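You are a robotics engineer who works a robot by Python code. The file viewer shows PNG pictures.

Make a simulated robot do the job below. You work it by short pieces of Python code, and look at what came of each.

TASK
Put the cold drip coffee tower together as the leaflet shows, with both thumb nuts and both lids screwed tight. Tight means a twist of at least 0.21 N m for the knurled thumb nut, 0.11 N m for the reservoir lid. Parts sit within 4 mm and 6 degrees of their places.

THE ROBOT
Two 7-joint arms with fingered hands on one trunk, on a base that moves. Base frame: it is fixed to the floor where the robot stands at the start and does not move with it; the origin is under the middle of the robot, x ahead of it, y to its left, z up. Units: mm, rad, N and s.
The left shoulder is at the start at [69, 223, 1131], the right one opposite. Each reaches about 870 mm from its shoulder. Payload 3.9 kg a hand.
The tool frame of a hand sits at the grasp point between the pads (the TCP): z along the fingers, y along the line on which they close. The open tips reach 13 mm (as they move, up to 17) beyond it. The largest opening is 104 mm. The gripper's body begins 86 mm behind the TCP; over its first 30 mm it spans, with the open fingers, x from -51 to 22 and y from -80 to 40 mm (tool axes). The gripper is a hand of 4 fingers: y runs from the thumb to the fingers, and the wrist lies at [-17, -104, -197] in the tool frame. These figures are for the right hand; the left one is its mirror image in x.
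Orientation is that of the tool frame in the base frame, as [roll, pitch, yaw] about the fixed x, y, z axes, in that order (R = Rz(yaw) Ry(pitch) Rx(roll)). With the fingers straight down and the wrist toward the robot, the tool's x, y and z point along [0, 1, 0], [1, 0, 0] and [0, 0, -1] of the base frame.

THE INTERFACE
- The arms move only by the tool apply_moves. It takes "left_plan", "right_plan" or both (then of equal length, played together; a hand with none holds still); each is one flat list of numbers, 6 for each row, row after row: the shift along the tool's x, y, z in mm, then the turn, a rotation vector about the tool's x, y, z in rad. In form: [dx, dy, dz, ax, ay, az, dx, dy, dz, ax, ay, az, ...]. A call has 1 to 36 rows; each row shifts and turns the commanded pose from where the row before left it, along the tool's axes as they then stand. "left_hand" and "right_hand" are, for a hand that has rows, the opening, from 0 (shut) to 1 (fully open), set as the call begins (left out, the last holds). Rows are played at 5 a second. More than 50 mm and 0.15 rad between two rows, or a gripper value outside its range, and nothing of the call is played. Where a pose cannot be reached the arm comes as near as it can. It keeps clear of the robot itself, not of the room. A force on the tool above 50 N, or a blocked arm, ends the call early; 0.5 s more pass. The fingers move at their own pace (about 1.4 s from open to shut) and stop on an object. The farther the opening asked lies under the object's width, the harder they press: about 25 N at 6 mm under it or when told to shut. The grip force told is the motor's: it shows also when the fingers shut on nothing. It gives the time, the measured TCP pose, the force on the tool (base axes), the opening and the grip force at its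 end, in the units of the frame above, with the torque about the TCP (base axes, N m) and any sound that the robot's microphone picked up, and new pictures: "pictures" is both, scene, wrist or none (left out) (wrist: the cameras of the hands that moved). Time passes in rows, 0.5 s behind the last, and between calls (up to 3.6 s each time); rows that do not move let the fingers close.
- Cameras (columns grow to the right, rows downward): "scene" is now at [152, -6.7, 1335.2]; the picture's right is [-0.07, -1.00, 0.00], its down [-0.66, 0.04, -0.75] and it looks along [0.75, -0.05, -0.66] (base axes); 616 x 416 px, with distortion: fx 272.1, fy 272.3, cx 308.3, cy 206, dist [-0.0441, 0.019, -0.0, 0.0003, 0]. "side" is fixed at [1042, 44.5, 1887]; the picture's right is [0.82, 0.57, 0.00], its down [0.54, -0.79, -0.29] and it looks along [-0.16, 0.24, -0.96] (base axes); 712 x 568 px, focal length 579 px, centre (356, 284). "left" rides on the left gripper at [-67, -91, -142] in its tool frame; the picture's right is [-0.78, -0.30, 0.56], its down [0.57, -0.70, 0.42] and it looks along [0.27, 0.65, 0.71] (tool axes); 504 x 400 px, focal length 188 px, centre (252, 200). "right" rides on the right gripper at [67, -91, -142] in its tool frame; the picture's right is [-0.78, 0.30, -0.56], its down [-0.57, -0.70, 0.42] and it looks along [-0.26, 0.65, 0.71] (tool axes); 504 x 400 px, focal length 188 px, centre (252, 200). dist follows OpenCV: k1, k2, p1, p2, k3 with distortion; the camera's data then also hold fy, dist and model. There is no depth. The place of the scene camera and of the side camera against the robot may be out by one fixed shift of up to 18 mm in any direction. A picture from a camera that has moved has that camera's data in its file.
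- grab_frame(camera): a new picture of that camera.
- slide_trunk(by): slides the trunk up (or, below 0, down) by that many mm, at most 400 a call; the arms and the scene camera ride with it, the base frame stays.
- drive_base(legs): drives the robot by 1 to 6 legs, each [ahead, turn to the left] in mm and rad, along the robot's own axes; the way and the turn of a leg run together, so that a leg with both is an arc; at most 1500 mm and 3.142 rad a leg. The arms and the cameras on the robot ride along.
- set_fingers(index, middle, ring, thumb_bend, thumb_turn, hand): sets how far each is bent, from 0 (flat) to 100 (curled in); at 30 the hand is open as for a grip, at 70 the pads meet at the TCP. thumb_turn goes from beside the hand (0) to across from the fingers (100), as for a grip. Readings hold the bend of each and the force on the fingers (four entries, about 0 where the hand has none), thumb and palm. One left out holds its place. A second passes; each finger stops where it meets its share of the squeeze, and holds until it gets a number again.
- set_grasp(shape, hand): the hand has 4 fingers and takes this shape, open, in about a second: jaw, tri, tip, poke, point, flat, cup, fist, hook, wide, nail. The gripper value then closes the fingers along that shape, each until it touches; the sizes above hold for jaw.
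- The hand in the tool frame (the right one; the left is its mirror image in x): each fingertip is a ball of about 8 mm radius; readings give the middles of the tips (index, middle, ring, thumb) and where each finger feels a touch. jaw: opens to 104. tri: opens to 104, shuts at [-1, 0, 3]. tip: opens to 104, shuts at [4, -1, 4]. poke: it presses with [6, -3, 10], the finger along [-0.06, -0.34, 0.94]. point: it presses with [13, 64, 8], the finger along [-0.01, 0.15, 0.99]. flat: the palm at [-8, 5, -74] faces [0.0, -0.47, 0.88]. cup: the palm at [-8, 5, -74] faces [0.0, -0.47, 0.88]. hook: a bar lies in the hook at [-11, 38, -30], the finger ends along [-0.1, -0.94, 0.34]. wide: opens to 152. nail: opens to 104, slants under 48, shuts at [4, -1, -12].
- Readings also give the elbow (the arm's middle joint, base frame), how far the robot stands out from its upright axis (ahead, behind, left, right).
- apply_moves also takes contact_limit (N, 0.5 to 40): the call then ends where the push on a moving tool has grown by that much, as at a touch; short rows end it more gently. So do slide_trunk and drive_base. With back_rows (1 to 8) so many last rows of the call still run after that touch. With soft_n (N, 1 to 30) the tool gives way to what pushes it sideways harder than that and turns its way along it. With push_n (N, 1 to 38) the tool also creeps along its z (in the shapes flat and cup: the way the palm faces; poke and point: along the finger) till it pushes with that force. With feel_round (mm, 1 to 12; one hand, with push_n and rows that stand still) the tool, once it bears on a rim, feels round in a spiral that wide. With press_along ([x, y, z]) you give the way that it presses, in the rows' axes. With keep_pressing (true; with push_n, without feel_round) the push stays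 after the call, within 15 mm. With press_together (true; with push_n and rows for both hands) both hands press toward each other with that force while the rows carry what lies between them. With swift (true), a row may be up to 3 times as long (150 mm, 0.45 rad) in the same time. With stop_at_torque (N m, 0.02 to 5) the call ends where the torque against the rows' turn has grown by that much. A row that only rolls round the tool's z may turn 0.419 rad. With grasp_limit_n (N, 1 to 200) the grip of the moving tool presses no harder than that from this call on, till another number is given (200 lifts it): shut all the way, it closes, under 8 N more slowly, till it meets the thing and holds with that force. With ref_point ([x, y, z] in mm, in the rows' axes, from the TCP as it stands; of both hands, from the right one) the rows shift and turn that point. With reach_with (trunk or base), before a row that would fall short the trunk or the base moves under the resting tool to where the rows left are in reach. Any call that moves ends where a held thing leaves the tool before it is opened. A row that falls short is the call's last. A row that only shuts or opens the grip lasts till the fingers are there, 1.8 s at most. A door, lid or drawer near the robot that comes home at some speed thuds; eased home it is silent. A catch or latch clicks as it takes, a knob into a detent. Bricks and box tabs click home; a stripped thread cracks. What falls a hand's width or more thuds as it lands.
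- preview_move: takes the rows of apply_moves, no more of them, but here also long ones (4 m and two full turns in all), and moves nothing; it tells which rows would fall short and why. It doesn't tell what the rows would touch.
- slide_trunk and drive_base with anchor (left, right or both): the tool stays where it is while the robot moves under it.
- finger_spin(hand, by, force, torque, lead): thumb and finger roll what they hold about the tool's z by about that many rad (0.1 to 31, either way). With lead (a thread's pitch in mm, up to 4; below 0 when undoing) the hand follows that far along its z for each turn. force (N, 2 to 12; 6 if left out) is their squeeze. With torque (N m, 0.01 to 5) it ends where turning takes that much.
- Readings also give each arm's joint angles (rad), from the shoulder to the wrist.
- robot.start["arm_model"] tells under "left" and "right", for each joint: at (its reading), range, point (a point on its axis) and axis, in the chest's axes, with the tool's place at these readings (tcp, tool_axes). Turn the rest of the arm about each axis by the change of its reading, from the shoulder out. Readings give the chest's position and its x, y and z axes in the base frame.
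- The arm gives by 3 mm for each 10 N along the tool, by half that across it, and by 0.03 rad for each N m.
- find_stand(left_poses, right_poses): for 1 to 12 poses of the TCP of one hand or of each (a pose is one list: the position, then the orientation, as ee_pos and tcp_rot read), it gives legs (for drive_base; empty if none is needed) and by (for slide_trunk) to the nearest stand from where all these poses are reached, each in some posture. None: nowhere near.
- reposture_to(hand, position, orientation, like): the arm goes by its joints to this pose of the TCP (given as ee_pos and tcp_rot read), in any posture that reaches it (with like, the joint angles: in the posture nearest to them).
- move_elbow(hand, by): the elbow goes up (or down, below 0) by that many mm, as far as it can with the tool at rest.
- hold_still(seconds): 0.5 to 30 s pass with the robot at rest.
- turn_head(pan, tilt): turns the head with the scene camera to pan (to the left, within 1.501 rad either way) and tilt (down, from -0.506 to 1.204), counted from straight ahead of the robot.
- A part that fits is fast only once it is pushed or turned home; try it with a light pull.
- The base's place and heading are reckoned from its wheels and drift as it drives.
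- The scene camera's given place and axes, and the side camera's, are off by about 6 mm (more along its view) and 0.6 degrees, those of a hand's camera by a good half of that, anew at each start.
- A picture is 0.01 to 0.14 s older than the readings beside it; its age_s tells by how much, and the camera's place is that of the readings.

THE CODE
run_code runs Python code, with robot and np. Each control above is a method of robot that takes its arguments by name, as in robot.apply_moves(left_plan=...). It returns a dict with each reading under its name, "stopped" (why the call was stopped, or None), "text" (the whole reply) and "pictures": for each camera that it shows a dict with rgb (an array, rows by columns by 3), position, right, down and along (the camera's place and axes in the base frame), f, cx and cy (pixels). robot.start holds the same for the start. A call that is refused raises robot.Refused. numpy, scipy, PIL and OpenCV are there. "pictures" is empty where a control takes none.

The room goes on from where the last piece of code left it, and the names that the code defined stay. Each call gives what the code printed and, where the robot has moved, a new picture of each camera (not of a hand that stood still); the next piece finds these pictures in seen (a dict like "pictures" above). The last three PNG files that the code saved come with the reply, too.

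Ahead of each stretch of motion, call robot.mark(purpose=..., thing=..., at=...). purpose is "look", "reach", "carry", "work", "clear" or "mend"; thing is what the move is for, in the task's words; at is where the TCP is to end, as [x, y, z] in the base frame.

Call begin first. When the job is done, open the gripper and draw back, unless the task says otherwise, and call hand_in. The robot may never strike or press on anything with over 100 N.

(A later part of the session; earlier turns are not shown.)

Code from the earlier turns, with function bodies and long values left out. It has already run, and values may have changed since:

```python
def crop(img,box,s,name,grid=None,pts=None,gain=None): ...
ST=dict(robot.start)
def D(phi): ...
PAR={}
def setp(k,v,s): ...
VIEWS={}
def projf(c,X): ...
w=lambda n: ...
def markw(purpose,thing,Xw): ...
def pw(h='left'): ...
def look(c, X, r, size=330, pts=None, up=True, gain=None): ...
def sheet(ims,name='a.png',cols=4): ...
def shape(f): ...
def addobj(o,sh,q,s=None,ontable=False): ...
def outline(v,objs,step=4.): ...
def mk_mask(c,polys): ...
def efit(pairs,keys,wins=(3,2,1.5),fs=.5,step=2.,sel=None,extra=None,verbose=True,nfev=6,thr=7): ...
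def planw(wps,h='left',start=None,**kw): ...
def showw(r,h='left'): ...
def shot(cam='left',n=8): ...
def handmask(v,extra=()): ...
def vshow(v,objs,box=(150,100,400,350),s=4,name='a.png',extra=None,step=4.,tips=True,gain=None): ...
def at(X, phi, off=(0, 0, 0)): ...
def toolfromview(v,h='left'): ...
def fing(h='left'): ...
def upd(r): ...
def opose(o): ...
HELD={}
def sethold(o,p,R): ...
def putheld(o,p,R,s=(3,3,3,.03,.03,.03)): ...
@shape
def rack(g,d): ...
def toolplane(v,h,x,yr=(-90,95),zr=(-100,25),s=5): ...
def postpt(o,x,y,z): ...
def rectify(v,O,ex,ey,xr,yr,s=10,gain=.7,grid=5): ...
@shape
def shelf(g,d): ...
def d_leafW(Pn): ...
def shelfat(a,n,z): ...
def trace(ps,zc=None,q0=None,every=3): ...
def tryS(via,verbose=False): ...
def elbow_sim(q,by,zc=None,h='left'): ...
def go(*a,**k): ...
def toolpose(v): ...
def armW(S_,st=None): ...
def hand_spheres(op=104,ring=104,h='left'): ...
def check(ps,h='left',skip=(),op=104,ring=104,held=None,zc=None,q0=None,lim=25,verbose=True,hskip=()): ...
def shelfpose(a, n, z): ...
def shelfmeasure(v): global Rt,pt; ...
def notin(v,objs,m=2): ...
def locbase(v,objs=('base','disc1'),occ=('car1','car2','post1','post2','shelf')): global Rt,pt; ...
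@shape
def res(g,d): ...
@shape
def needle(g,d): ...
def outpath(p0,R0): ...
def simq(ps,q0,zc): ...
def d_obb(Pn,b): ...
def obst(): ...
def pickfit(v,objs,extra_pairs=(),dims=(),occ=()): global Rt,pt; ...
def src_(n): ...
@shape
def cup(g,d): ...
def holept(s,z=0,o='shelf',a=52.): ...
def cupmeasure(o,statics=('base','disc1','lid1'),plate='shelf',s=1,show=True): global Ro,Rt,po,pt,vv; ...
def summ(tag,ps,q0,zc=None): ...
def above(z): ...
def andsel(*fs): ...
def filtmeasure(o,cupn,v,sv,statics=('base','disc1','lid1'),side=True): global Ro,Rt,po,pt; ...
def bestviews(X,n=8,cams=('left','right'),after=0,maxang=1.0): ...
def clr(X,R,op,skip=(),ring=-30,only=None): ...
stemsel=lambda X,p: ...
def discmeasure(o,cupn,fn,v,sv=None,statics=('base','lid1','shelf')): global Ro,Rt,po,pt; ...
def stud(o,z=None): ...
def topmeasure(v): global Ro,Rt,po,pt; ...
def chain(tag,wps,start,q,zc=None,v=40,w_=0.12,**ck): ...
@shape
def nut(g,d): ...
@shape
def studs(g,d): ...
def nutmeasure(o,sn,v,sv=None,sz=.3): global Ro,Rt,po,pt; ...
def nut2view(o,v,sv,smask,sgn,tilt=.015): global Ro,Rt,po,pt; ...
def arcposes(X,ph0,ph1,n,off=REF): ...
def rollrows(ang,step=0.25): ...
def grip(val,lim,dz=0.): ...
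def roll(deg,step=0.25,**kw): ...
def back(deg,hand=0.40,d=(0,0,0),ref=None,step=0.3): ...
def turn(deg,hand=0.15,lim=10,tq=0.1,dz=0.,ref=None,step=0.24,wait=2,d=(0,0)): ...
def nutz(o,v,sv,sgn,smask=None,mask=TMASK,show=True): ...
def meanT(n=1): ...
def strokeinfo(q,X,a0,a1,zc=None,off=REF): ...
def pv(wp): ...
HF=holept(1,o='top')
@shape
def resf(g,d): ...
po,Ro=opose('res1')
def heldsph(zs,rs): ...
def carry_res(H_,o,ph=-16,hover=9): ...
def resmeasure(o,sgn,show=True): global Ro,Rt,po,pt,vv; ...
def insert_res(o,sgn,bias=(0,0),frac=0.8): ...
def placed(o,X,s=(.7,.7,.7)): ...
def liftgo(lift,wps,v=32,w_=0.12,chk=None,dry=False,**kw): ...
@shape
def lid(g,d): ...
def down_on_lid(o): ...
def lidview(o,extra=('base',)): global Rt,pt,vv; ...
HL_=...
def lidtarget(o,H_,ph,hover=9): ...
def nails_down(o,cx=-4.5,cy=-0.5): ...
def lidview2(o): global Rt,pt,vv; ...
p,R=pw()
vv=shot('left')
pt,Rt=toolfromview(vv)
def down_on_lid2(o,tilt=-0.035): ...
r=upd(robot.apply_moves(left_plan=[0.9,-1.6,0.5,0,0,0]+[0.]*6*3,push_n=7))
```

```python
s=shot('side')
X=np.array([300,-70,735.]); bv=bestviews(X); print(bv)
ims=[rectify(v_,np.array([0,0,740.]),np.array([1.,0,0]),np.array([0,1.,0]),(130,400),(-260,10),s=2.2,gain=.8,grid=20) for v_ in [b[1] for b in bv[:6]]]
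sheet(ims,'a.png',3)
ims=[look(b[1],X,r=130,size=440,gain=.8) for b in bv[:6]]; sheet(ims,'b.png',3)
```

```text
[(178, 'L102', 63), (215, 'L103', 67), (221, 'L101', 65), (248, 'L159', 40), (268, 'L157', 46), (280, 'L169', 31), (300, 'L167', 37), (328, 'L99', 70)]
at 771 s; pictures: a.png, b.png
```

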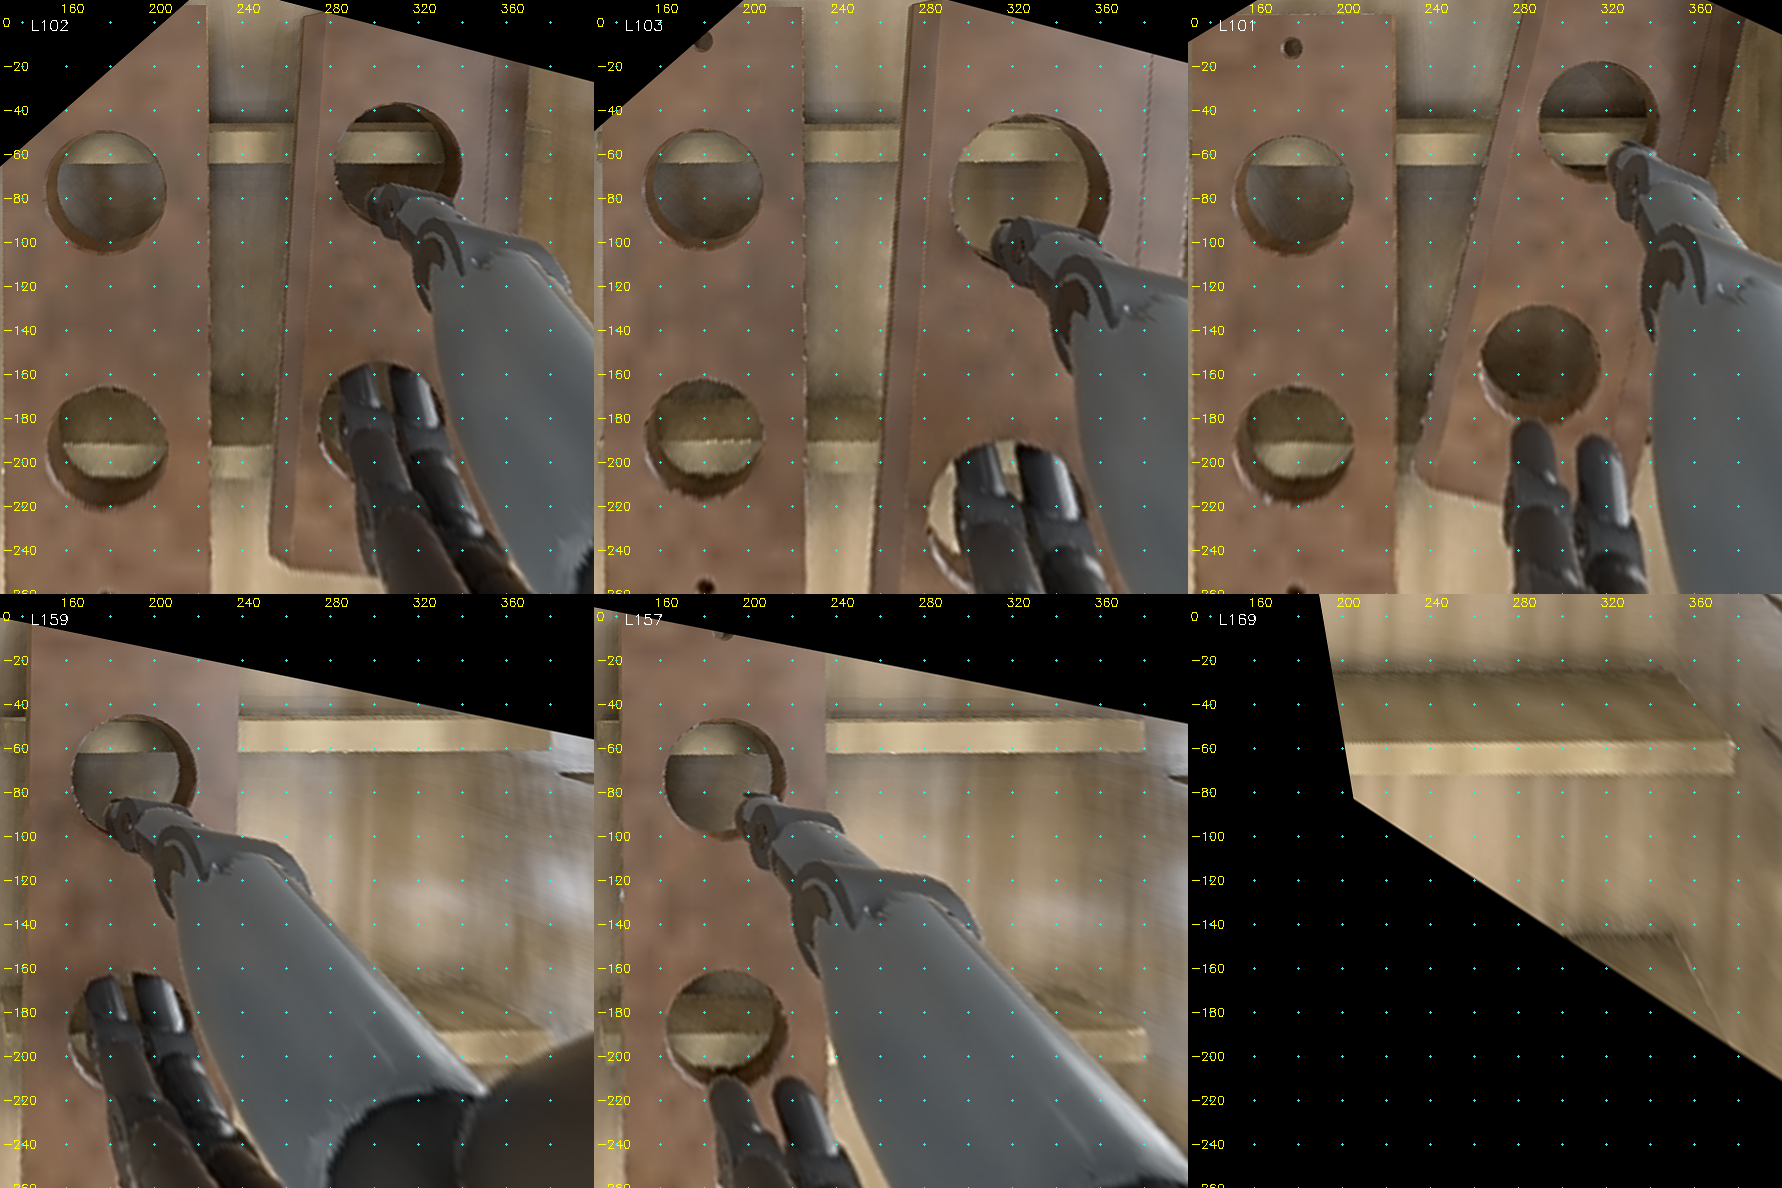

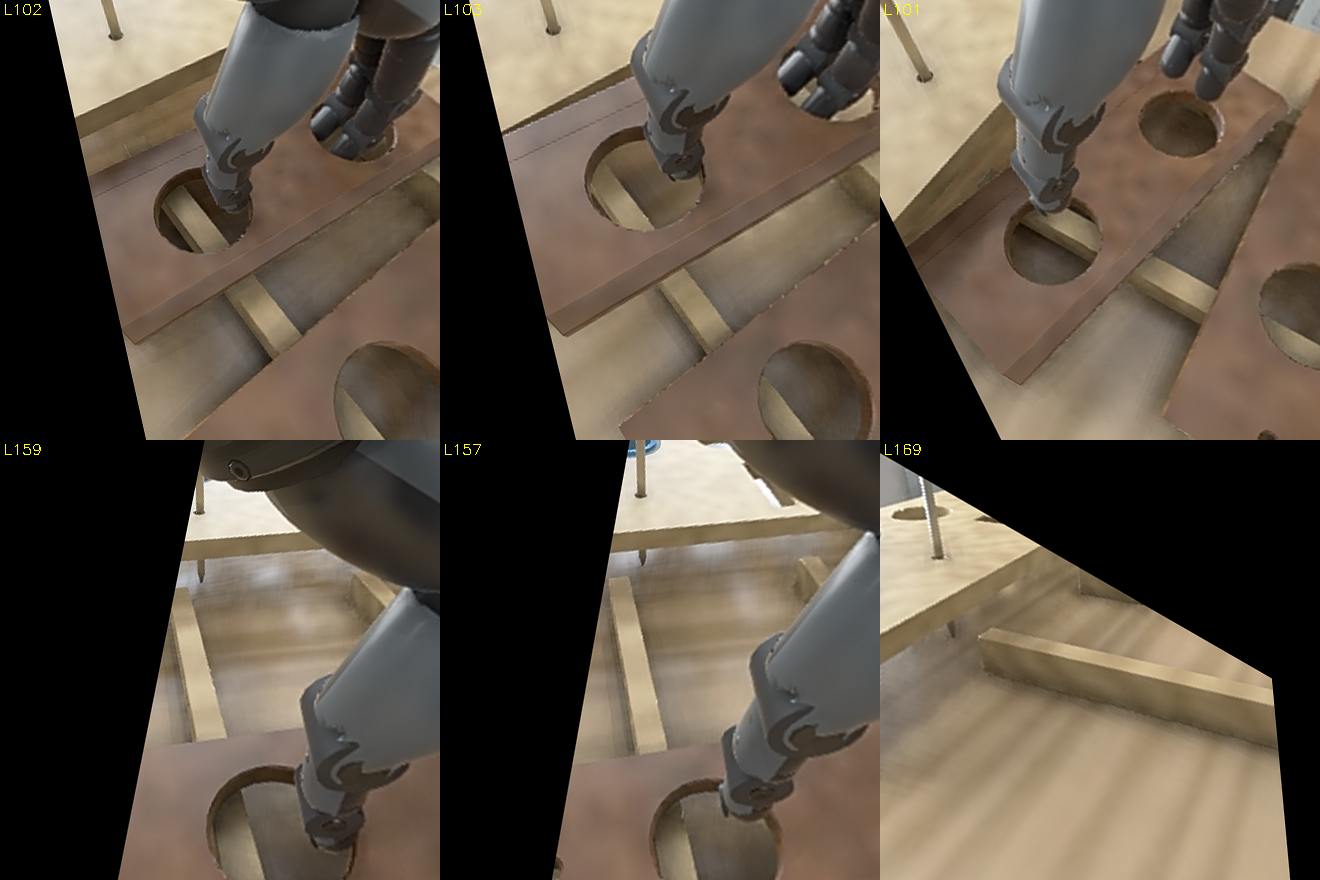

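```python
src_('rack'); 
@shape
def batten(g,d):
    L,W_,H_=d; a=np.array([[-L/2,-W_/2],[L/2,-W_/2],[L/2,W_/2],[-L/2,W_/2]]); g.part(np.c_[a,np.full(4,H_)],np.c_[a,np.zeros(4)])
addobj('bat1','batten',[243,-55,0,0],[8,3,.01,.01],ontable=True); setp('d_batten',[258,14,26],[15,2,3])
vs=[b[1] for b in bestviews(np.array([200,-55,745.]))]; print(vs)
X=np.array([260,-55,735.]); cand=[]
for v_ in list(VIEWS)[-75:]:
    if VIEWS[v_]['cam']!='left': continue
    c_=w(v_); uv=projf(c_,X[None])[0]
    if 250<uv[0]<495 and 10<uv[1]<390 and (X-c_['position'])@c_['along']>0: cand.append((round(np.linalg.norm(X-c_['position'])),v_))
print(sorted(cand))
ims=[look(v_,X,r=150,size=440,gain=.8,pts=np.vstack(outline(v_,['bat1'],5.))) for v_ in ['L169','L167']+[x[1] for x in sorted(cand)[:4]]]; sheet(ims,'b.png',3)
```

```text
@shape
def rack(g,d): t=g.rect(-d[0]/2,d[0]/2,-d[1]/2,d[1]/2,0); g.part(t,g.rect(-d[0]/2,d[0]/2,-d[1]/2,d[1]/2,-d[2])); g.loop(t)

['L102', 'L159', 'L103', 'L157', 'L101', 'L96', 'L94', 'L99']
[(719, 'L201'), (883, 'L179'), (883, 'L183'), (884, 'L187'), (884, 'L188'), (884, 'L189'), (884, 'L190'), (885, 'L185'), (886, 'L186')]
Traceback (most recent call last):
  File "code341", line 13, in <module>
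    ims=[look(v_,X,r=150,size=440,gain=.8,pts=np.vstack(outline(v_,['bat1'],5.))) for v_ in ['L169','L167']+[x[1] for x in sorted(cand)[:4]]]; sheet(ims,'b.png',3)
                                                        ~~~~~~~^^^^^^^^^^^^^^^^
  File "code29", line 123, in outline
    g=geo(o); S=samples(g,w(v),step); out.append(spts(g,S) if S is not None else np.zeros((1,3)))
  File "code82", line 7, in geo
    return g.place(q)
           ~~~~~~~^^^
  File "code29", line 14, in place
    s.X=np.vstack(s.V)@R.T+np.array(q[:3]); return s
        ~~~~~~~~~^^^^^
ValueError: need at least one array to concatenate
at 771 s; pictures: none, as the robot has not moved
```

```python
@shape
def batten(g,d):
    L,W_,H_=d; t=g.rect(-L/2,L/2,-W_/2,W_/2,H_); g.part(t,g.rect(-L/2,L/2,-W_/2,W_/2,0)); g.loop(t)
sel=lambda X,p:(X[:,0]>245)
print(efit([(v_,'bat1') for v_ in('L169','L167','L159','L157')],['o_bat1','d_batten'],wins=(4,3,2,1.5),fs=.4,sel={'bat1':sel},thr=4))
X=np.array([280,-55,735.])
ims=[look(v_,X,r=130,size=440,gain=.8,pts=np.vstack(outline(v_,['bat1'],5.))) for v_ in ['L169','L167','L159','L201',s,'L228']]; sheet(ims,'b.png',3)
```

```text
o_bat1 [242.287 -53.813  -0.002   0.006]
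  d_batten [254.86  13.68  24.95]
{('L169', 'bat1'): (445, 0.12), ('L167', 'bat1'): (336, 0.22), ('L159', 'bat1'): (166, 0.23), ('L157', 'bat1'): (184, 0.72)}
at 771 s; pictures: b.png
```

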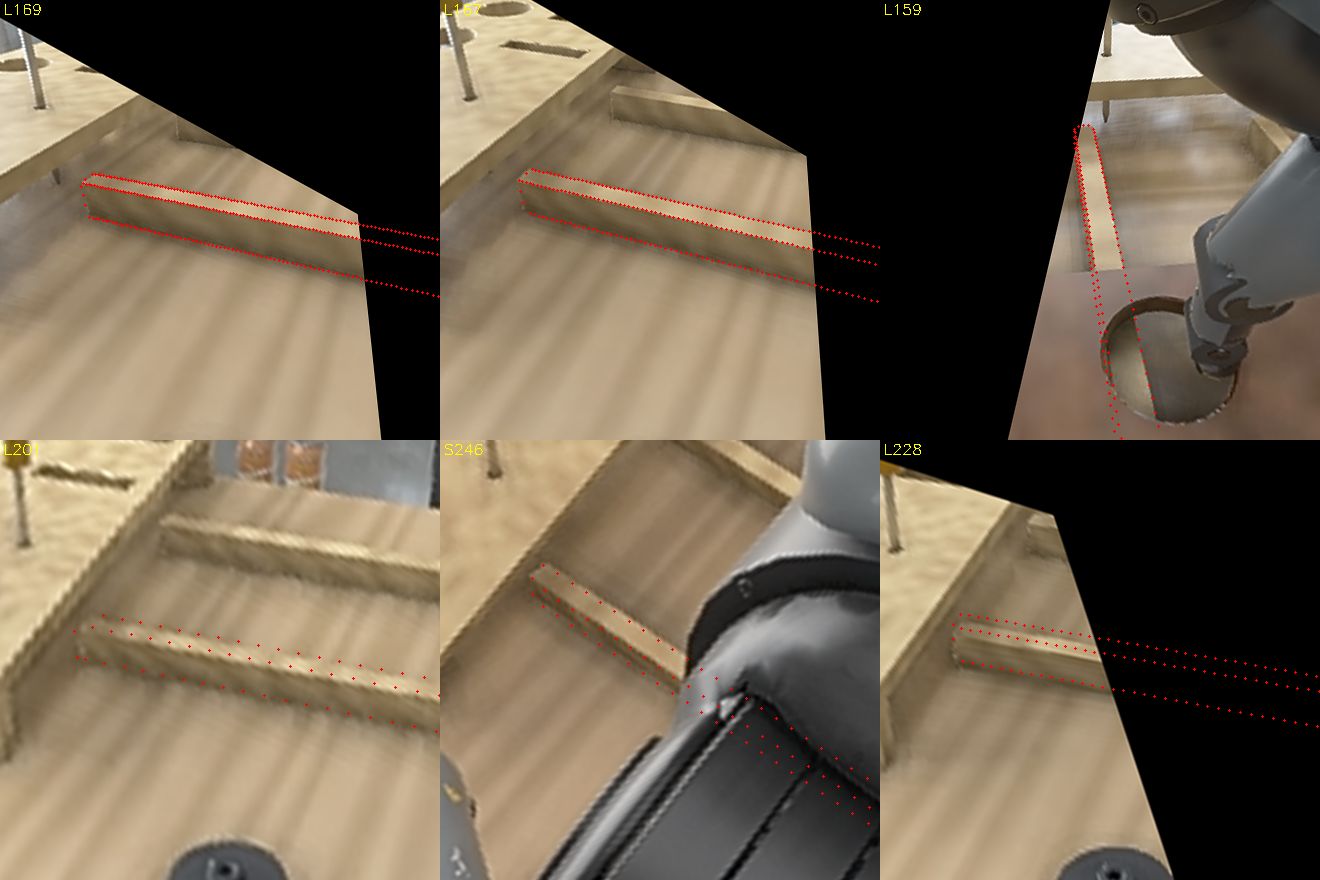

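```python
p,R=pw(); q=np.array(ST['left_joint angles']); zc=ST['chest position'][2]
for phb in(-60,-90,60):
    print('--',phb)
    wC=[(p+[0,0,5],D(25),3),(np.array([335,125,740.]),D(25+(phb-25)*.45)),(np.array([300,25,745.]),D(25+(phb-25)*.8),20),(np.array([294,-10,770.]),D(25+(phb-25)*.93),15),(np.array([290,-53.5,768.]),D(phb))]
    s_,q1=chain('low',wC,(p,R),q,zc,v=16,op=52,ring=-30,held=HL_,skip=('lid1','table'),lim=30)
    for php in(100,135):
        wB=[(np.array([290,-53.5,790.]),D(phb),15),(np.array([320,150,950.]),D(phb+(php-phb)*.35)),(np.array([320,400,1090.]),D(phb+(php-phb)*.7)),(np.array([305,590,1112.]),D(php-10)),(HF+[0,0,80],D(php))]
        chain('carry',wB,s_,q1,zc,v=32,op=52,ring=-30,held=HL_,skip=('lid1','bat1'),lim=30)
```

```text
-- -60
low 22 bad 0 maxstep 0.09 q [ 0.44  0.38 -1.67  1.32 -0.18 -0.4   0.94] minq6 0.4 maxq4 1.38
rows 22 ikfail [] q [ 0.44  0.38 -1.67  1.32 -0.18 -0.4   0.94] min|q6| 0.40 elbow [ 157.  316. 1159.] near {('hand', 'rack'): (0, 12), ('hand', 'lid2'): (26, 11), ('hand', 'bat1'): (10, 17), ('held', 'bat1'): (7, 20)}
carry 28 bad 5 maxstep 0.28 q [-0.87  1.34  0.32  2.08  0.64 -1.43  2.06] minq6 0.45 maxq4 2.48
rows 28 ikfail [14, 15, 16, 17, 18] q [-0.87  1.34  0.32  2.08  0.64 -1.43  2.06] min|q6| 0.45 elbow [ -85.  505. 1387.] near {('held', 'res1'): (7, 27), ('hand', 'res1'): (11, 27)}
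carry 32 bad 5 maxstep 0.12 q [-0.43  1.18  0.15  1.91  0.74 -1.92  2.39] minq6 0.45 maxq4 2.47
rows 32 ikfail [23, 24, 25, 26] q [-0.43  1.19  0.15  1.91  0.75 -1.92  2.4 ] min|q6| 0.45 elbow [ -38.  503. 1315.] near {('held', 'res1'): (7, 31), ('hand', 'res1'): (11, 31)}
-- -90
low 22 bad 0 maxstep 0.1 q [ 0.84  0.3  -2.08  1.2  -0.11 -0.    1.02] minq6 0.0 maxq4 1.3
rows 22 ikfail [] q [ 0.84  0.3  -2.08  1.2  -0.11 -0.    1.02] min|q6| 0.00 elbow [ 251.  283. 1216.] near {('hand', 'rack'): (0, 11), ('hand', 'bat1'): (9, 17), ('held', 'bat1'): (7, 20)}
carry 31 bad 8 maxstep 0.15 q [ 0.59  2.12 -1.51  2.18  0.85 -1.    2.44] minq6 0.04 maxq4 2.48
rows 31 ikfail [16, 17, 18, 19, 20, 21, 22, 23] q [ 0.56  2.12 -1.48  2.18  0.85 -0.99  2.45] min|q6| 0.04 elbow [   9.  500. 1535.] near {('held', 'res1'): (7, 30), ('hand', 'res1'): (11, 30)}
carry 36 bad 9 maxstep 0.14 q [ 0.36  1.96 -1.08  2.01  1.31 -1.35  2.71] minq6 0.04 maxq4 2.48
rows 36 ikfail [18, 19, 20, 21, 22, 23, 24, 25] q [ 0.15  1.96 -0.88  2.    1.33 -1.34  2.71] min|q6| 0.04 elbow [  39.  514. 1504.] near {('held', 'res1'): (7, 35), ('hand', 'res1'): (11, 35)}
-- 60
low 22 bad 2 maxstep 0.1 q [ 0.05 -0.37 -1.04  0.59 -0.71 -1.41  2.4 ] minq6 0.77 maxq4 1.1
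rows 22 ikfail [20, 21] q [ 0.06 -0.37 -1.09  0.6  -0.65 -1.42  2.41] min|q6| 0.77 elbow [  68.  110. 1153.] near {('hand', 'rack'): (21, 14), ('hand', 'bat1'): (12, 18), ('held', 'bat1'): (7, 20)}
carry 28 bad 1 maxstep 0.22 q [-0.24  0.39  0.5   1.98 -0.14 -1.72  1.19] minq6 1.47 maxq4 2.26
rows 28 ikfail [17] q [-0.24  0.39  0.5   1.98 -0.15 -1.72  1.19] min|q6| 1.47 elbow [ -21.  358. 1152.] near {('held', 'res1'): (7, 27), ('hand', 'res1'): (11, 27)}
carry 28 bad 8 maxstep 0.21 q [ 0.21  0.17  0.75  1.69 -0.7  -1.89  1.35] minq6 1.47 maxq4 2.06
rows 28 ikfail [] q [ 0.21  0.17  0.75  1.69 -0.7  -1.89  1.35] min|q6| 1.47 elbow [ 114.  308. 1141.] near {('held', 'res1'): (7, 27), ('hand', 'res1'): (11, 27)}
at 771 s; pictures: none, as the robot has not moved
```

```python
def pvw(wps,start=None,**kw):
    rows,ps=planw(wps,v=200,w=0.4,ease=False); return robot.preview_move(left_plan=rows)['text'].split('\n')[0][:260]
for phb,xb in((58,290),(58,260),(58,230),(-58,262)):
    print('--',phb,xb)
    if phb>0: wC=[(p+[0,0,5],D(25),3),(np.array([325,125,740.]),D(42)),(np.array([(xb+300)/2,25,745.]),D(55),20),(np.array([xb+5,0,770.]),D(phb),15),(np.array([xb,-53.7,768.]),D(phb))]
    else: wC=[(p+[0,0,5],D(25),3),(np.array([315,110,740.]),D(20)),(np.array([272,20,748.]),D(-15),20),(np.array([xb+3,-2,770.]),D(-35),15),(np.array([xb,-53.7,768.]),D(phb))]
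    s_,q1=chain('low',wC,(p,R),q,zc,v=16,op=52,ring=-30,held=HL_,skip=('lid1','table'),lim=30)
    php=120
    wB=[(np.array([xb,-53.5,790.]),D(phb),15),(np.array([340,150,950.]),D(phb+(php-phb)*.3)),(np.array([345,400,1090.]),D(phb+(php-phb)*.62)),(np.array([305,590,1112.]),D(php-12)),(HF+[0,0,80],D(php))]
    chain('carry',wB,s_,q1,zc,v=32,op=52,ring=-30,held=HL_,skip=('lid1','bat1'),lim=30)
    print(pvw(wC+[(np.array([xb,-53.7,753.]),D(phb))])); print(pvw(wC+wB))
```

```text
-- 58 290
low 23 bad 2 maxstep 0.08 q [ 0.03 -0.37 -1.03  0.61 -0.75 -1.39  2.37] minq6 0.77 maxq4 1.12
rows 23 ikfail [21, 22] q [ 0.04 -0.37 -1.06  0.61 -0.71 -1.4   2.37] min|q6| 0.77 elbow [  63.  110. 1153.] near {('hand', 'rack'): (28, 15), ('hand', 'bat1'): (12, 19), ('held', 'bat1'): (7, 21)}
carry 29 bad 4 maxstep 0.2 q [ 0.    0.26  0.6   1.83 -0.45 -1.86  1.28] minq6 1.45 maxq4 2.11
rows 29 ikfail [] q [ 0.    0.26  0.6   1.83 -0.45 -1.86  1.28] min|q6| 1.45 elbow [  54.  329. 1137.] near {('held', 'res1'): (7, 28), ('hand', 'res1'): (11, 28)}
left hand would fall short: row 2 (row 2: the arm would meet the robot's body; short by 39.0 mm and 0.052 rad; the last pose is in reach with the trunk moved by -100.0 mm; with reach_with the robot looks for a place from which the rows are in reach)
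left hand would fall short: row 2 (row 2: the arm would meet the robot's body; short by 10.0 mm and 0.017 rad; another posture of the arm reaches the last pose; with reach_with the robot looks for a place from which the rows are in reach)
-- 58 260
low 23 bad 1 maxstep 0.08 q [-0.09 -0.37 -1.02  0.68 -0.86 -1.4   2.36] minq6 0.77 maxq4 1.12
rows 23 ikfail [22] q [-0.09 -0.37 -1.02  0.68 -0.86 -1.4   2.36] min|q6| 0.77 elbow [  33.  109. 1151.] near {('hand', 'lid2'): (28, 12), ('held', 'lid2'): (29, 12), ('hand', 'bat1'): (12, 19), ('held', 'bat1'): (7, 21)}
carry 29 bad 3 maxstep 0.18 q [ 0.    0.26  0.6   1.83 -0.45 -1.86  1.28] minq6 1.45 maxq4 2.11
rows 29 ikfail [] q [ 0.01  0.26  0.6   1.83 -0.45 -1.86  1.28] min|q6| 1.45 elbow [  54.  329. 1137.] near {('held', 'res1'): (7, 28), ('hand', 'res1'): (11, 28)}
left hand would fall short: row 2 (row 2: the arm would meet the robot's body; short by 40.0 mm and 0.052 rad; the last pose is in reach with the trunk moved by -100.0 mm; with reach_with the robot looks for a place from which the rows are in reach)
left hand would fall short: row 2 (row 2: the arm would meet the robot's body; short by 10.0 mm and 0.017 rad; another posture of the arm reaches the last pose; with reach_with the robot looks for a place from which the rows are in reach)
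-- 58 230
low 24 bad 0 maxstep 0.08 q [-0.18 -0.35 -1.05  0.74 -0.91 -1.42  2.38] minq6 0.77 maxq4 1.12
rows 24 ikfail [] q [-0.18 -0.35 -1.05  0.74 -0.91 -1.42  2.38] min|q6| 0.77 elbow [  10.  113. 1150.] near {('hand', 'lid2'): (23, 13), ('held', 'lid2'): (21, 13), ('hand', 'bat1'): (12, 20), ('held', 'bat1'): (7, 22)}
carry 29 bad 2 maxstep 0.17 q [ 0.    0.26  0.6   1.83 -0.45 -1.86  1.28] minq6 1.46 maxq4 2.11
rows 29 ikfail [] q [ 0.01  0.26  0.6   1.83 -0.45 -1.86  1.28] min|q6| 1.46 elbow [  54.  329. 1137.] near {('held', 'res1'): (7, 28), ('hand', 'res1'): (11, 28)}
left hand would fall short: row 2 (row 2: the arm would meet the robot's body; short by 41.0 mm and 0.052 rad; the last pose is in reach with the trunk moved by -100.0 mm; with reach_with the robot looks for a place from which the rows are in reach)
left hand would fall short: row 2 (row 2: the arm would meet the robot's body; short by 9.0 mm and 0.017 rad; another posture of the arm reaches the last pose; with reach_with the robot looks for a place from which the rows are in reach)
-- -58 262
low 24 bad 0 maxstep 0.1 q [ 0.3   0.39 -1.59  1.37 -0.25 -0.46  0.89] minq6 0.46 maxq4 1.42
rows 24 ikfail [] q [ 0.3   0.39 -1.59  1.37 -0.25 -0.46  0.89] min|q6| 0.46 elbow [ 121.  321. 1147.] near {('hand', 'lid2'): (16, 11), ('hand', 'rack'): (18, 12), ('held', 'lid2'): (25, 12), ('hand', 'bat1'): (11, 21), ('held', 'bat1'): (7, 22)}
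carry 31 bad 0 maxstep 0.12 q [-0.54  1.15  0.21  1.99  0.6  -1.79  2.16] minq6 0.51 maxq4 2.48
rows 31 ikfail [] q [-0.54  1.15  0.21  1.99  0.6  -1.79  2.16] min|q6| 0.51 elbow [ -63.  495. 1312.] near {('hand', 'leaflet'): (29, 13), ('held', 'res1'): (7, 30), ('hand', 'res1'): (11, 30)}
every row is in reach
every row is in reach
at 771 s; pictures: scene, side
```

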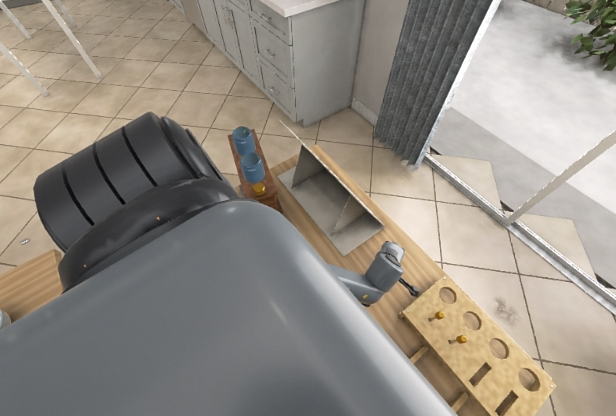

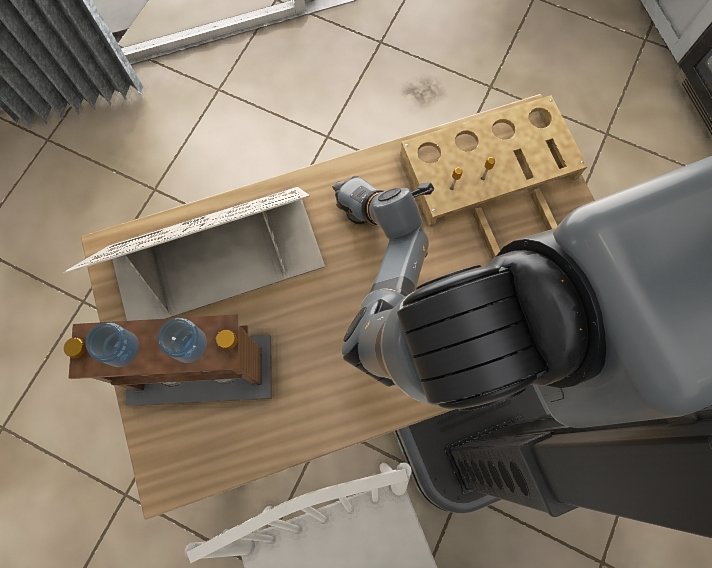

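```python
r=upd(robot.apply_moves(left_plan=[0,0,-0.6,0.014,0,0]+[0.]*6*3,left_hand=0.45,grasp_limit_n=6,push_n=2.5)); showw(r); fing()
lidview2('lid1'); vG=vv; sethold('lid1',pt,Rt)
```

```text
t 772.7 l p [452.9 181.7 732.9] phi 25.0 tilt [0.9 0.4] F [-0.7 -0.2  2.3] T [ 0.02  0.05 -0.02] w 52.8 gf 6.3 elb [ 102.  275. 1131.] q [ 0.16  0.2  -0.86  0.9  -0.59 -0.74  1.73] zc 1411.9
  tips [[-9.9, 32.8, 4.3], [11.3, 33.5, 4.7], [30.0, -7.0, -58.8], [0.3, -36.9, 2.5]] touch [[-7.5, 26.7, 4.8], [10.4, 26.8, 5.3], None, [-0.1, -34.0, 6.9]] ff [1.9, 2.9, 0.0, 0.0, 6.4, 0.0] bend [51.0, 51.0, 99.0, 48.0, 100.0]
{('L247', 'lid1'): (33, 0.18)}
view-reading [ 3.7 -0.5  1.6] lid in hand [ 1.3 -1.4 12.4]
at 773 s; pictures: scene, left, side, a.png
```

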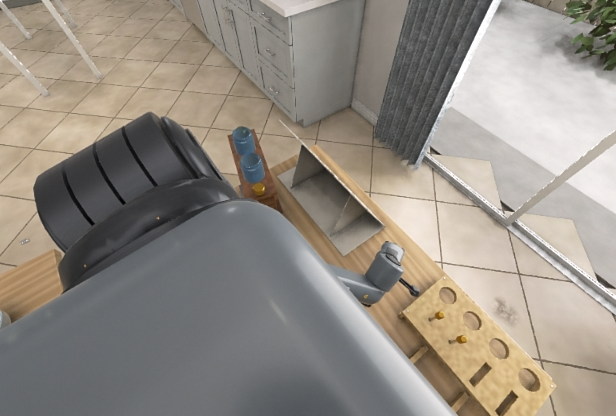

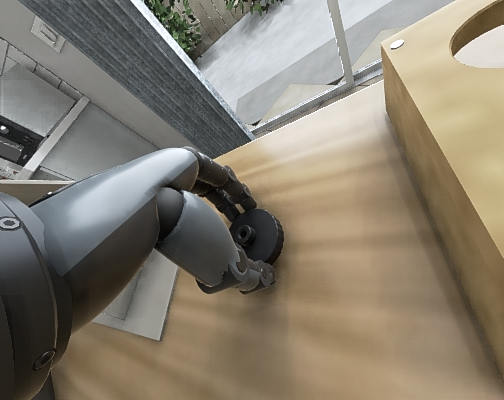

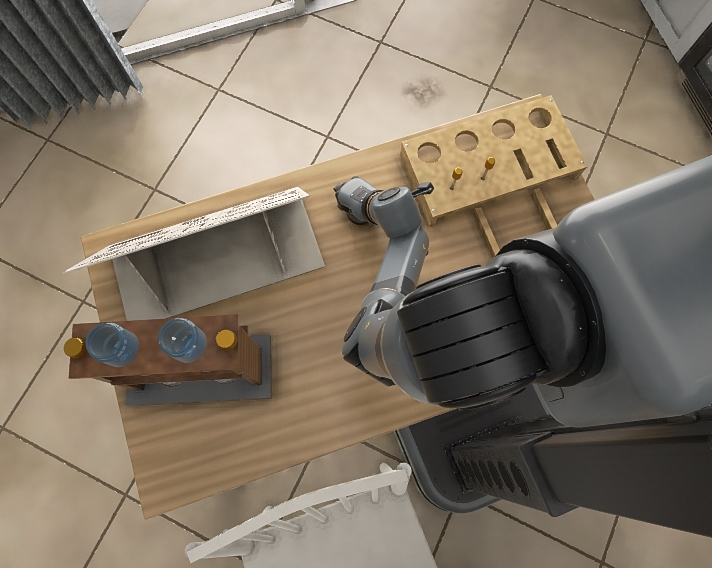

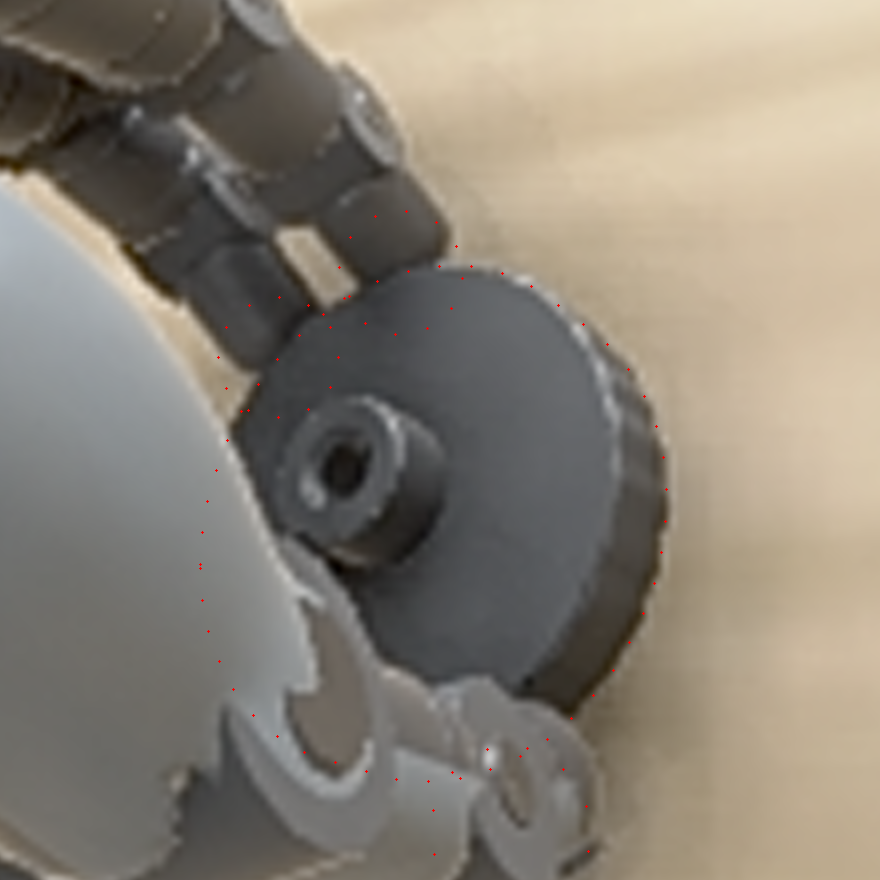

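```python
p,R=pw(); Rrel=D(25).T@R
def Dl(ph): return D(ph)@Rrel
markw('mend','reservoir lid',[262,-53.7,760])
wC=[(p+[0,0,6.5],R,3),(np.array([315,110,740.]),Dl(20)),(np.array([272,16,740.]),Dl(-18))]
r=go(wC,v=17,w_=0.07,chk=dict(op=52,ring=-30,held=HL_,skip=('lid1','table'),lim=30)); fing()
vv=shot('left'); a=crop(VIEWS[vG],(215,190,300,280),6,None,gain=.6); b=crop(VIEWS[vv],(215,190,300,280),6,None,gain=.6); sheet([a,b],'a.png',2)
```

```text
rows 20 ikfail [] q [-0.06  0.33 -1.24  1.24 -0.82 -0.62  1.49] min|q6| 0.62 elbow [  21.  304. 1129.] near {('hand', 'lid2'): (15, 11), ('hand', 'rack'): (18, 12), ('held', 'lid2'): (26, 12), ('hand', 'bat1'): (30, 19)}
t 777.1 l p [273.5  15.4 739. ] phi -18.1 tilt [ 1.  -0.3] F [-0.1  0.9  0.4] T [0.   0.01 0.  ] w 51.1 gf 6.3 elb [  21.  303. 1128.] q [-0.06  0.33 -1.23  1.23 -0.83 -0.62  1.51] zc 1412.6
  tips [[-9.9, 32.8, 4.3], [11.3, 33.5, 4.7], [30.3, -5.1, -64.1], [0.3, -36.9, 2.5]] touch [[-8.0, 27.2, 5.4], [10.7, 27.7, 6.1], None, [1.5, -31.3, 4.3]] ff [2.5, 3.2, 0.0, 0.0, 5.3, 0.0] bend [51.0, 51.0, 100.0, 50.0, 100.0]
at 777 s; pictures: scene, left, side, a.png
```

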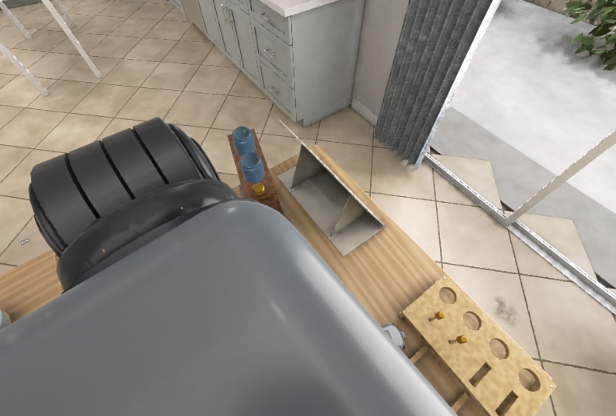

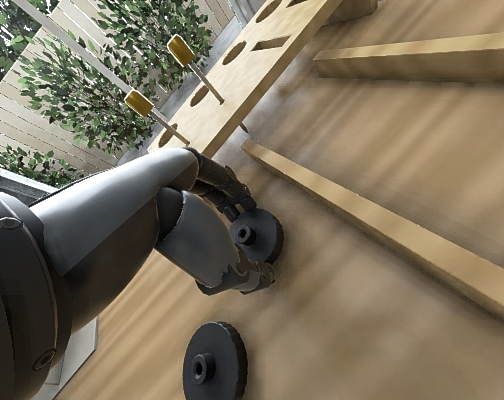

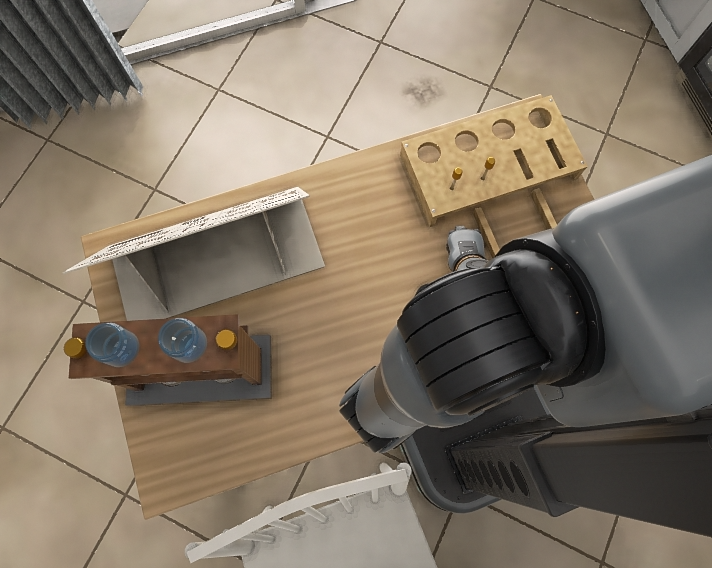

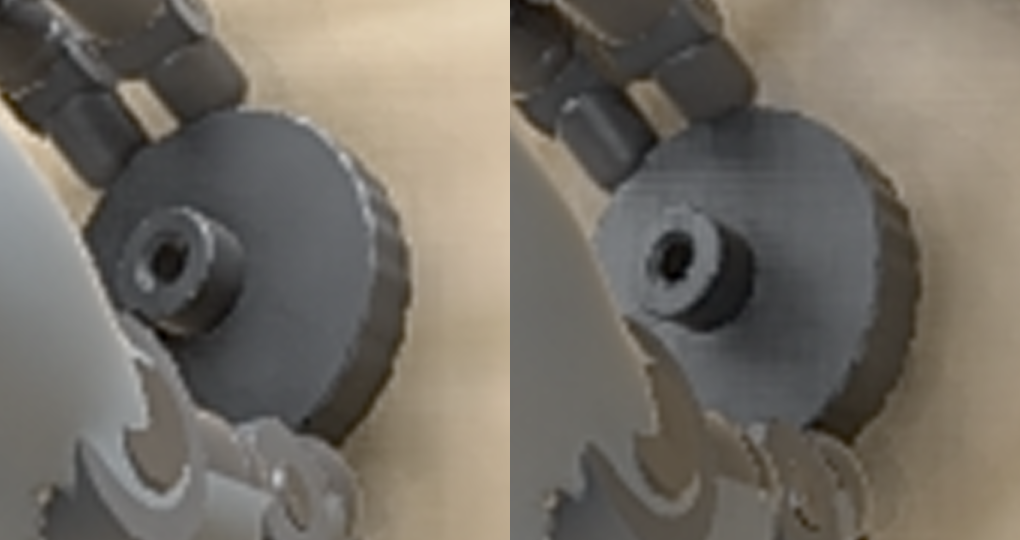

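```python
def batmeasure(o):
    global vv,pt,Rt,po,Ro
    vv=shot('left',12); mk_mask(VIEWS[vv],LMASK); putheld(o,*pw())
    setp('v_'+vv,[.5,0,.5,0,0,0],[2,2,1.5,.003,.003,.003])
    st=efit([(vv,'bat1'),(vv,'rack')],['v_'+vv],wins=(4,3,2,1.5),fs=.4,sel={'bat1':notin(vv,[o],m=3),'rack':lambda X,p:X[:,0]<372},verbose=False,thr=4); pt,Rt=toolfromview(vv)
    print(st,'view-reading',(pt-pw()[0]).round(1))
    putheld(o,pt,Rt,s=(1,1,.6,.001,.008,.008)); print(efit([(vv,o)],['o_'+o],wins=(2,1.5,1.2),fs=.4,verbose=False,thr=5))
    po,Ro=opose(o); pb,Rb=opose('bat1'); print('in hand',(Rt.T@(po-pt)).round(2),'tilt',np.degrees(Ro[:2,2]).round(1),'lid on batten',(Rb.T@(po-pb)-[0,0,PAR['d_batten'][2]]).round(2))
    vshow(vv,[o,'bat1'],box=(190,150,370,330),s=5,name='a.png',gain=.7,step=3,tips=False)
LMASK=[[(0,180),(30,200),(130,156),(180,142),(200,147),(228,164),(246,182),(257,200),(257,207),(247,205),(236,211),(229,220),(226,226),(234,240),(247,254),(262,254),(275,263),(277,276),(270,286),(228,296),(198,294),(160,256),(74,334),(46,400),(0,400)]]
batmeasure('lid1'); d=pt-pw()[0]; p,R=pw(); t=HELD['lid1'][0]; PHB=-58
tg=at([262,-53.7,747+7],Dl(PHB),t)-d; print(tg)
r=go([(np.array([p[0]-2,p[1]-4,tg[2]+2]),Dl(-32),10),(tg,Dl(PHB))],v=12,w_=0.07,chk=dict(op=52,ring=-30,held=HL_,skip=('lid1','table'),lim=30)); fing()
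batmeasure('lid1')
```

```text
{('L249', 'bat1'): (618, 0.1), ('L249', 'rack'): (107, 0.04)} view-reading [-0.5  2.2  1.2]
{('L249', 'lid1'): (53, 0.16)}
in hand [ 0.98 -1.15 12.2 ] tilt [-0.3  0. ] lid on batten [ 30.6   72.5  -18.96]
[261.991 -57.641 765.184]
rows 12 ikfail [] q [ 0.31  0.38 -1.6   1.33 -0.31 -0.43  0.96] min|q6| 0.43 elbow [ 123.  317. 1147.] near {('hand', 'bat1'): (8, 8), ('held', 'bat1'): (4, 11)}
t 780.1 l p [259.8 -56.4 765.5] phi -58.1 tilt [ 0.5 -0.7] F [-0.2 -0.2  0. ] T [-0.03 -0.01  0.  ] w 51.1 gf 6.0 elb [ 119.  315. 1148.] q [ 0.3   0.38 -1.59  1.34 -0.31 -0.43  0.94] zc 1412.6
  tips [[-9.9, 32.8, 4.3], [11.3, 33.5, 4.7], [30.3, -5.1, -64.1], [0.3, -36.9, 2.5]] touch [[-7.8, 26.8, 5.1], [10.4, 27.2, 5.2], None, [0.1, -31.0, 4.9]] ff [2.6, 3.3, 0.0, 0.1, 5.2, 0.1] bend [51.0, 51.0, 100.0, 50.0, 100.0]
{('L250', 'bat1'): (183, 0.2), ('L250', 'rack'): (107, 0.11)} view-reading [1.4 0.1 1.1]
{('L250', 'lid1'): (52, 0.13)}
in hand [ 0.97 -1.11 12.28] tilt [ 0.1 -0.2] lid on batten [19.26 -1.33  7.3 ]
at 780 s; pictures: scene, left, side, a.png
```

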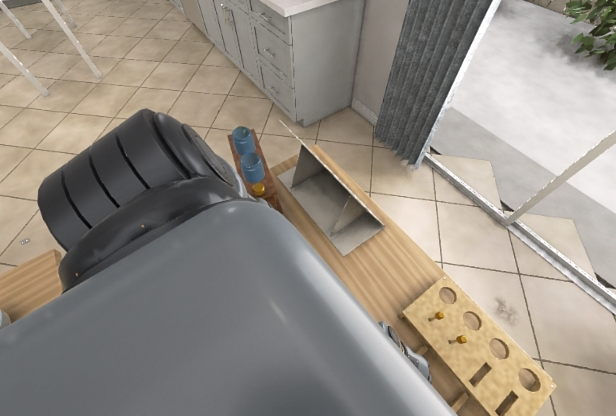

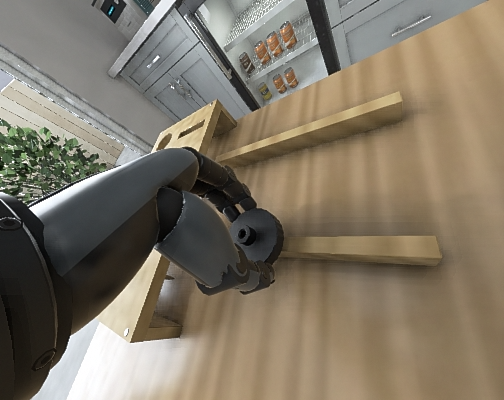

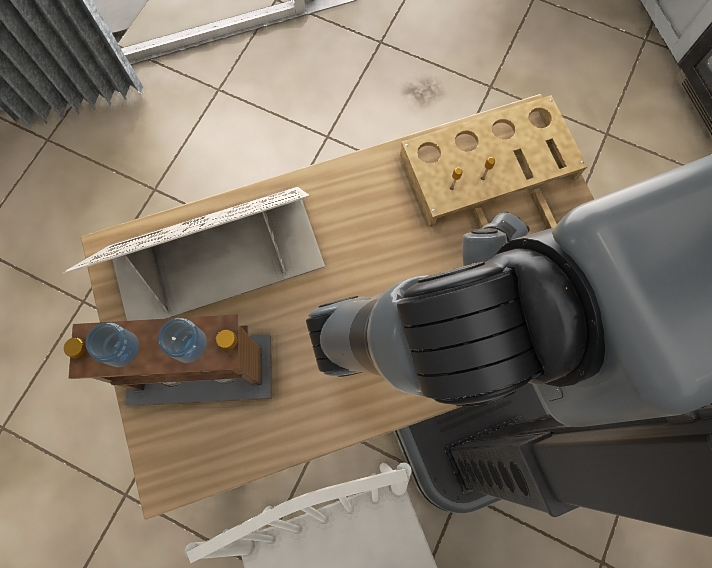

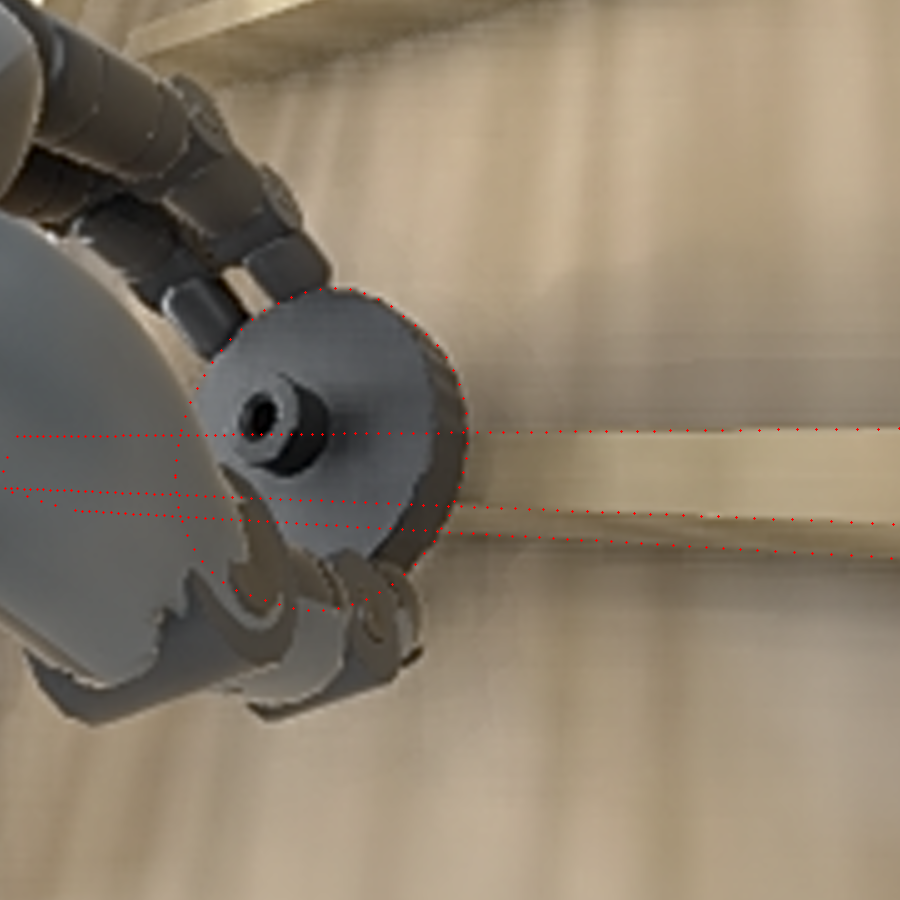

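```python
p,R=pw(); rows=[]
for dv in([0,.7,-2.5],[0,.6,-2.5],[0,0,-1.5],[0,0,-1.2],[0,0,-1.2],[0,0,-1.2]): rows+=[float(x) for x in R.T@np.array(dv)]+[0.,0.,0.]
r=upd(robot.apply_moves(left_plan=rows,contact_limit=1.6)); showw(r); fing(); batmeasure('lid1')
```

```text
t 781.5 l p [261.5 -56.2 759.3] phi -58.0 tilt [ 0.5 -0.7] F [-0.6  0.6  1.2] T [ 0.01 -0.    0.02] w 51.2 gf 6.0 elb [ 117.  314. 1144.] q [ 0.29  0.37 -1.58  1.3  -0.32 -0.41  0.94] zc 1412.6
   > stopped in row 5 (left hand): the force on the tool changed by as much as was asked; the commanded pose now lies on the row's line, as far along as the tool got
  tips [[-9.9, 32.8, 4.3], [11.3, 33.5, 4.7], [30.3, -5.1, -64.1], [0.3, -36.9, 2.5]] touch [[-8.7, 27.9, 4.7], [10.5, 27.9, 5.4], None, [0.8, -31.3, 4.4]] ff [2.3, 3.3, 0.0, 0.1, 5.8, 0.0] bend [51.0, 51.0, 100.0, 50.0, 100.0]
{('L251', 'bat1'): (185, 0.18), ('L251', 'rack'): (107, 0.1)} view-reading [1.5 0.5 0.6]
{('L251', 'lid1'): (53, 0.18)}
in hand [ 1.1  -1.3  12.13] tilt [-0.1 -0.1] lid on batten [21.06 -0.44  0.74]
at 782 s; pictures: scene, left, side, a.png
```

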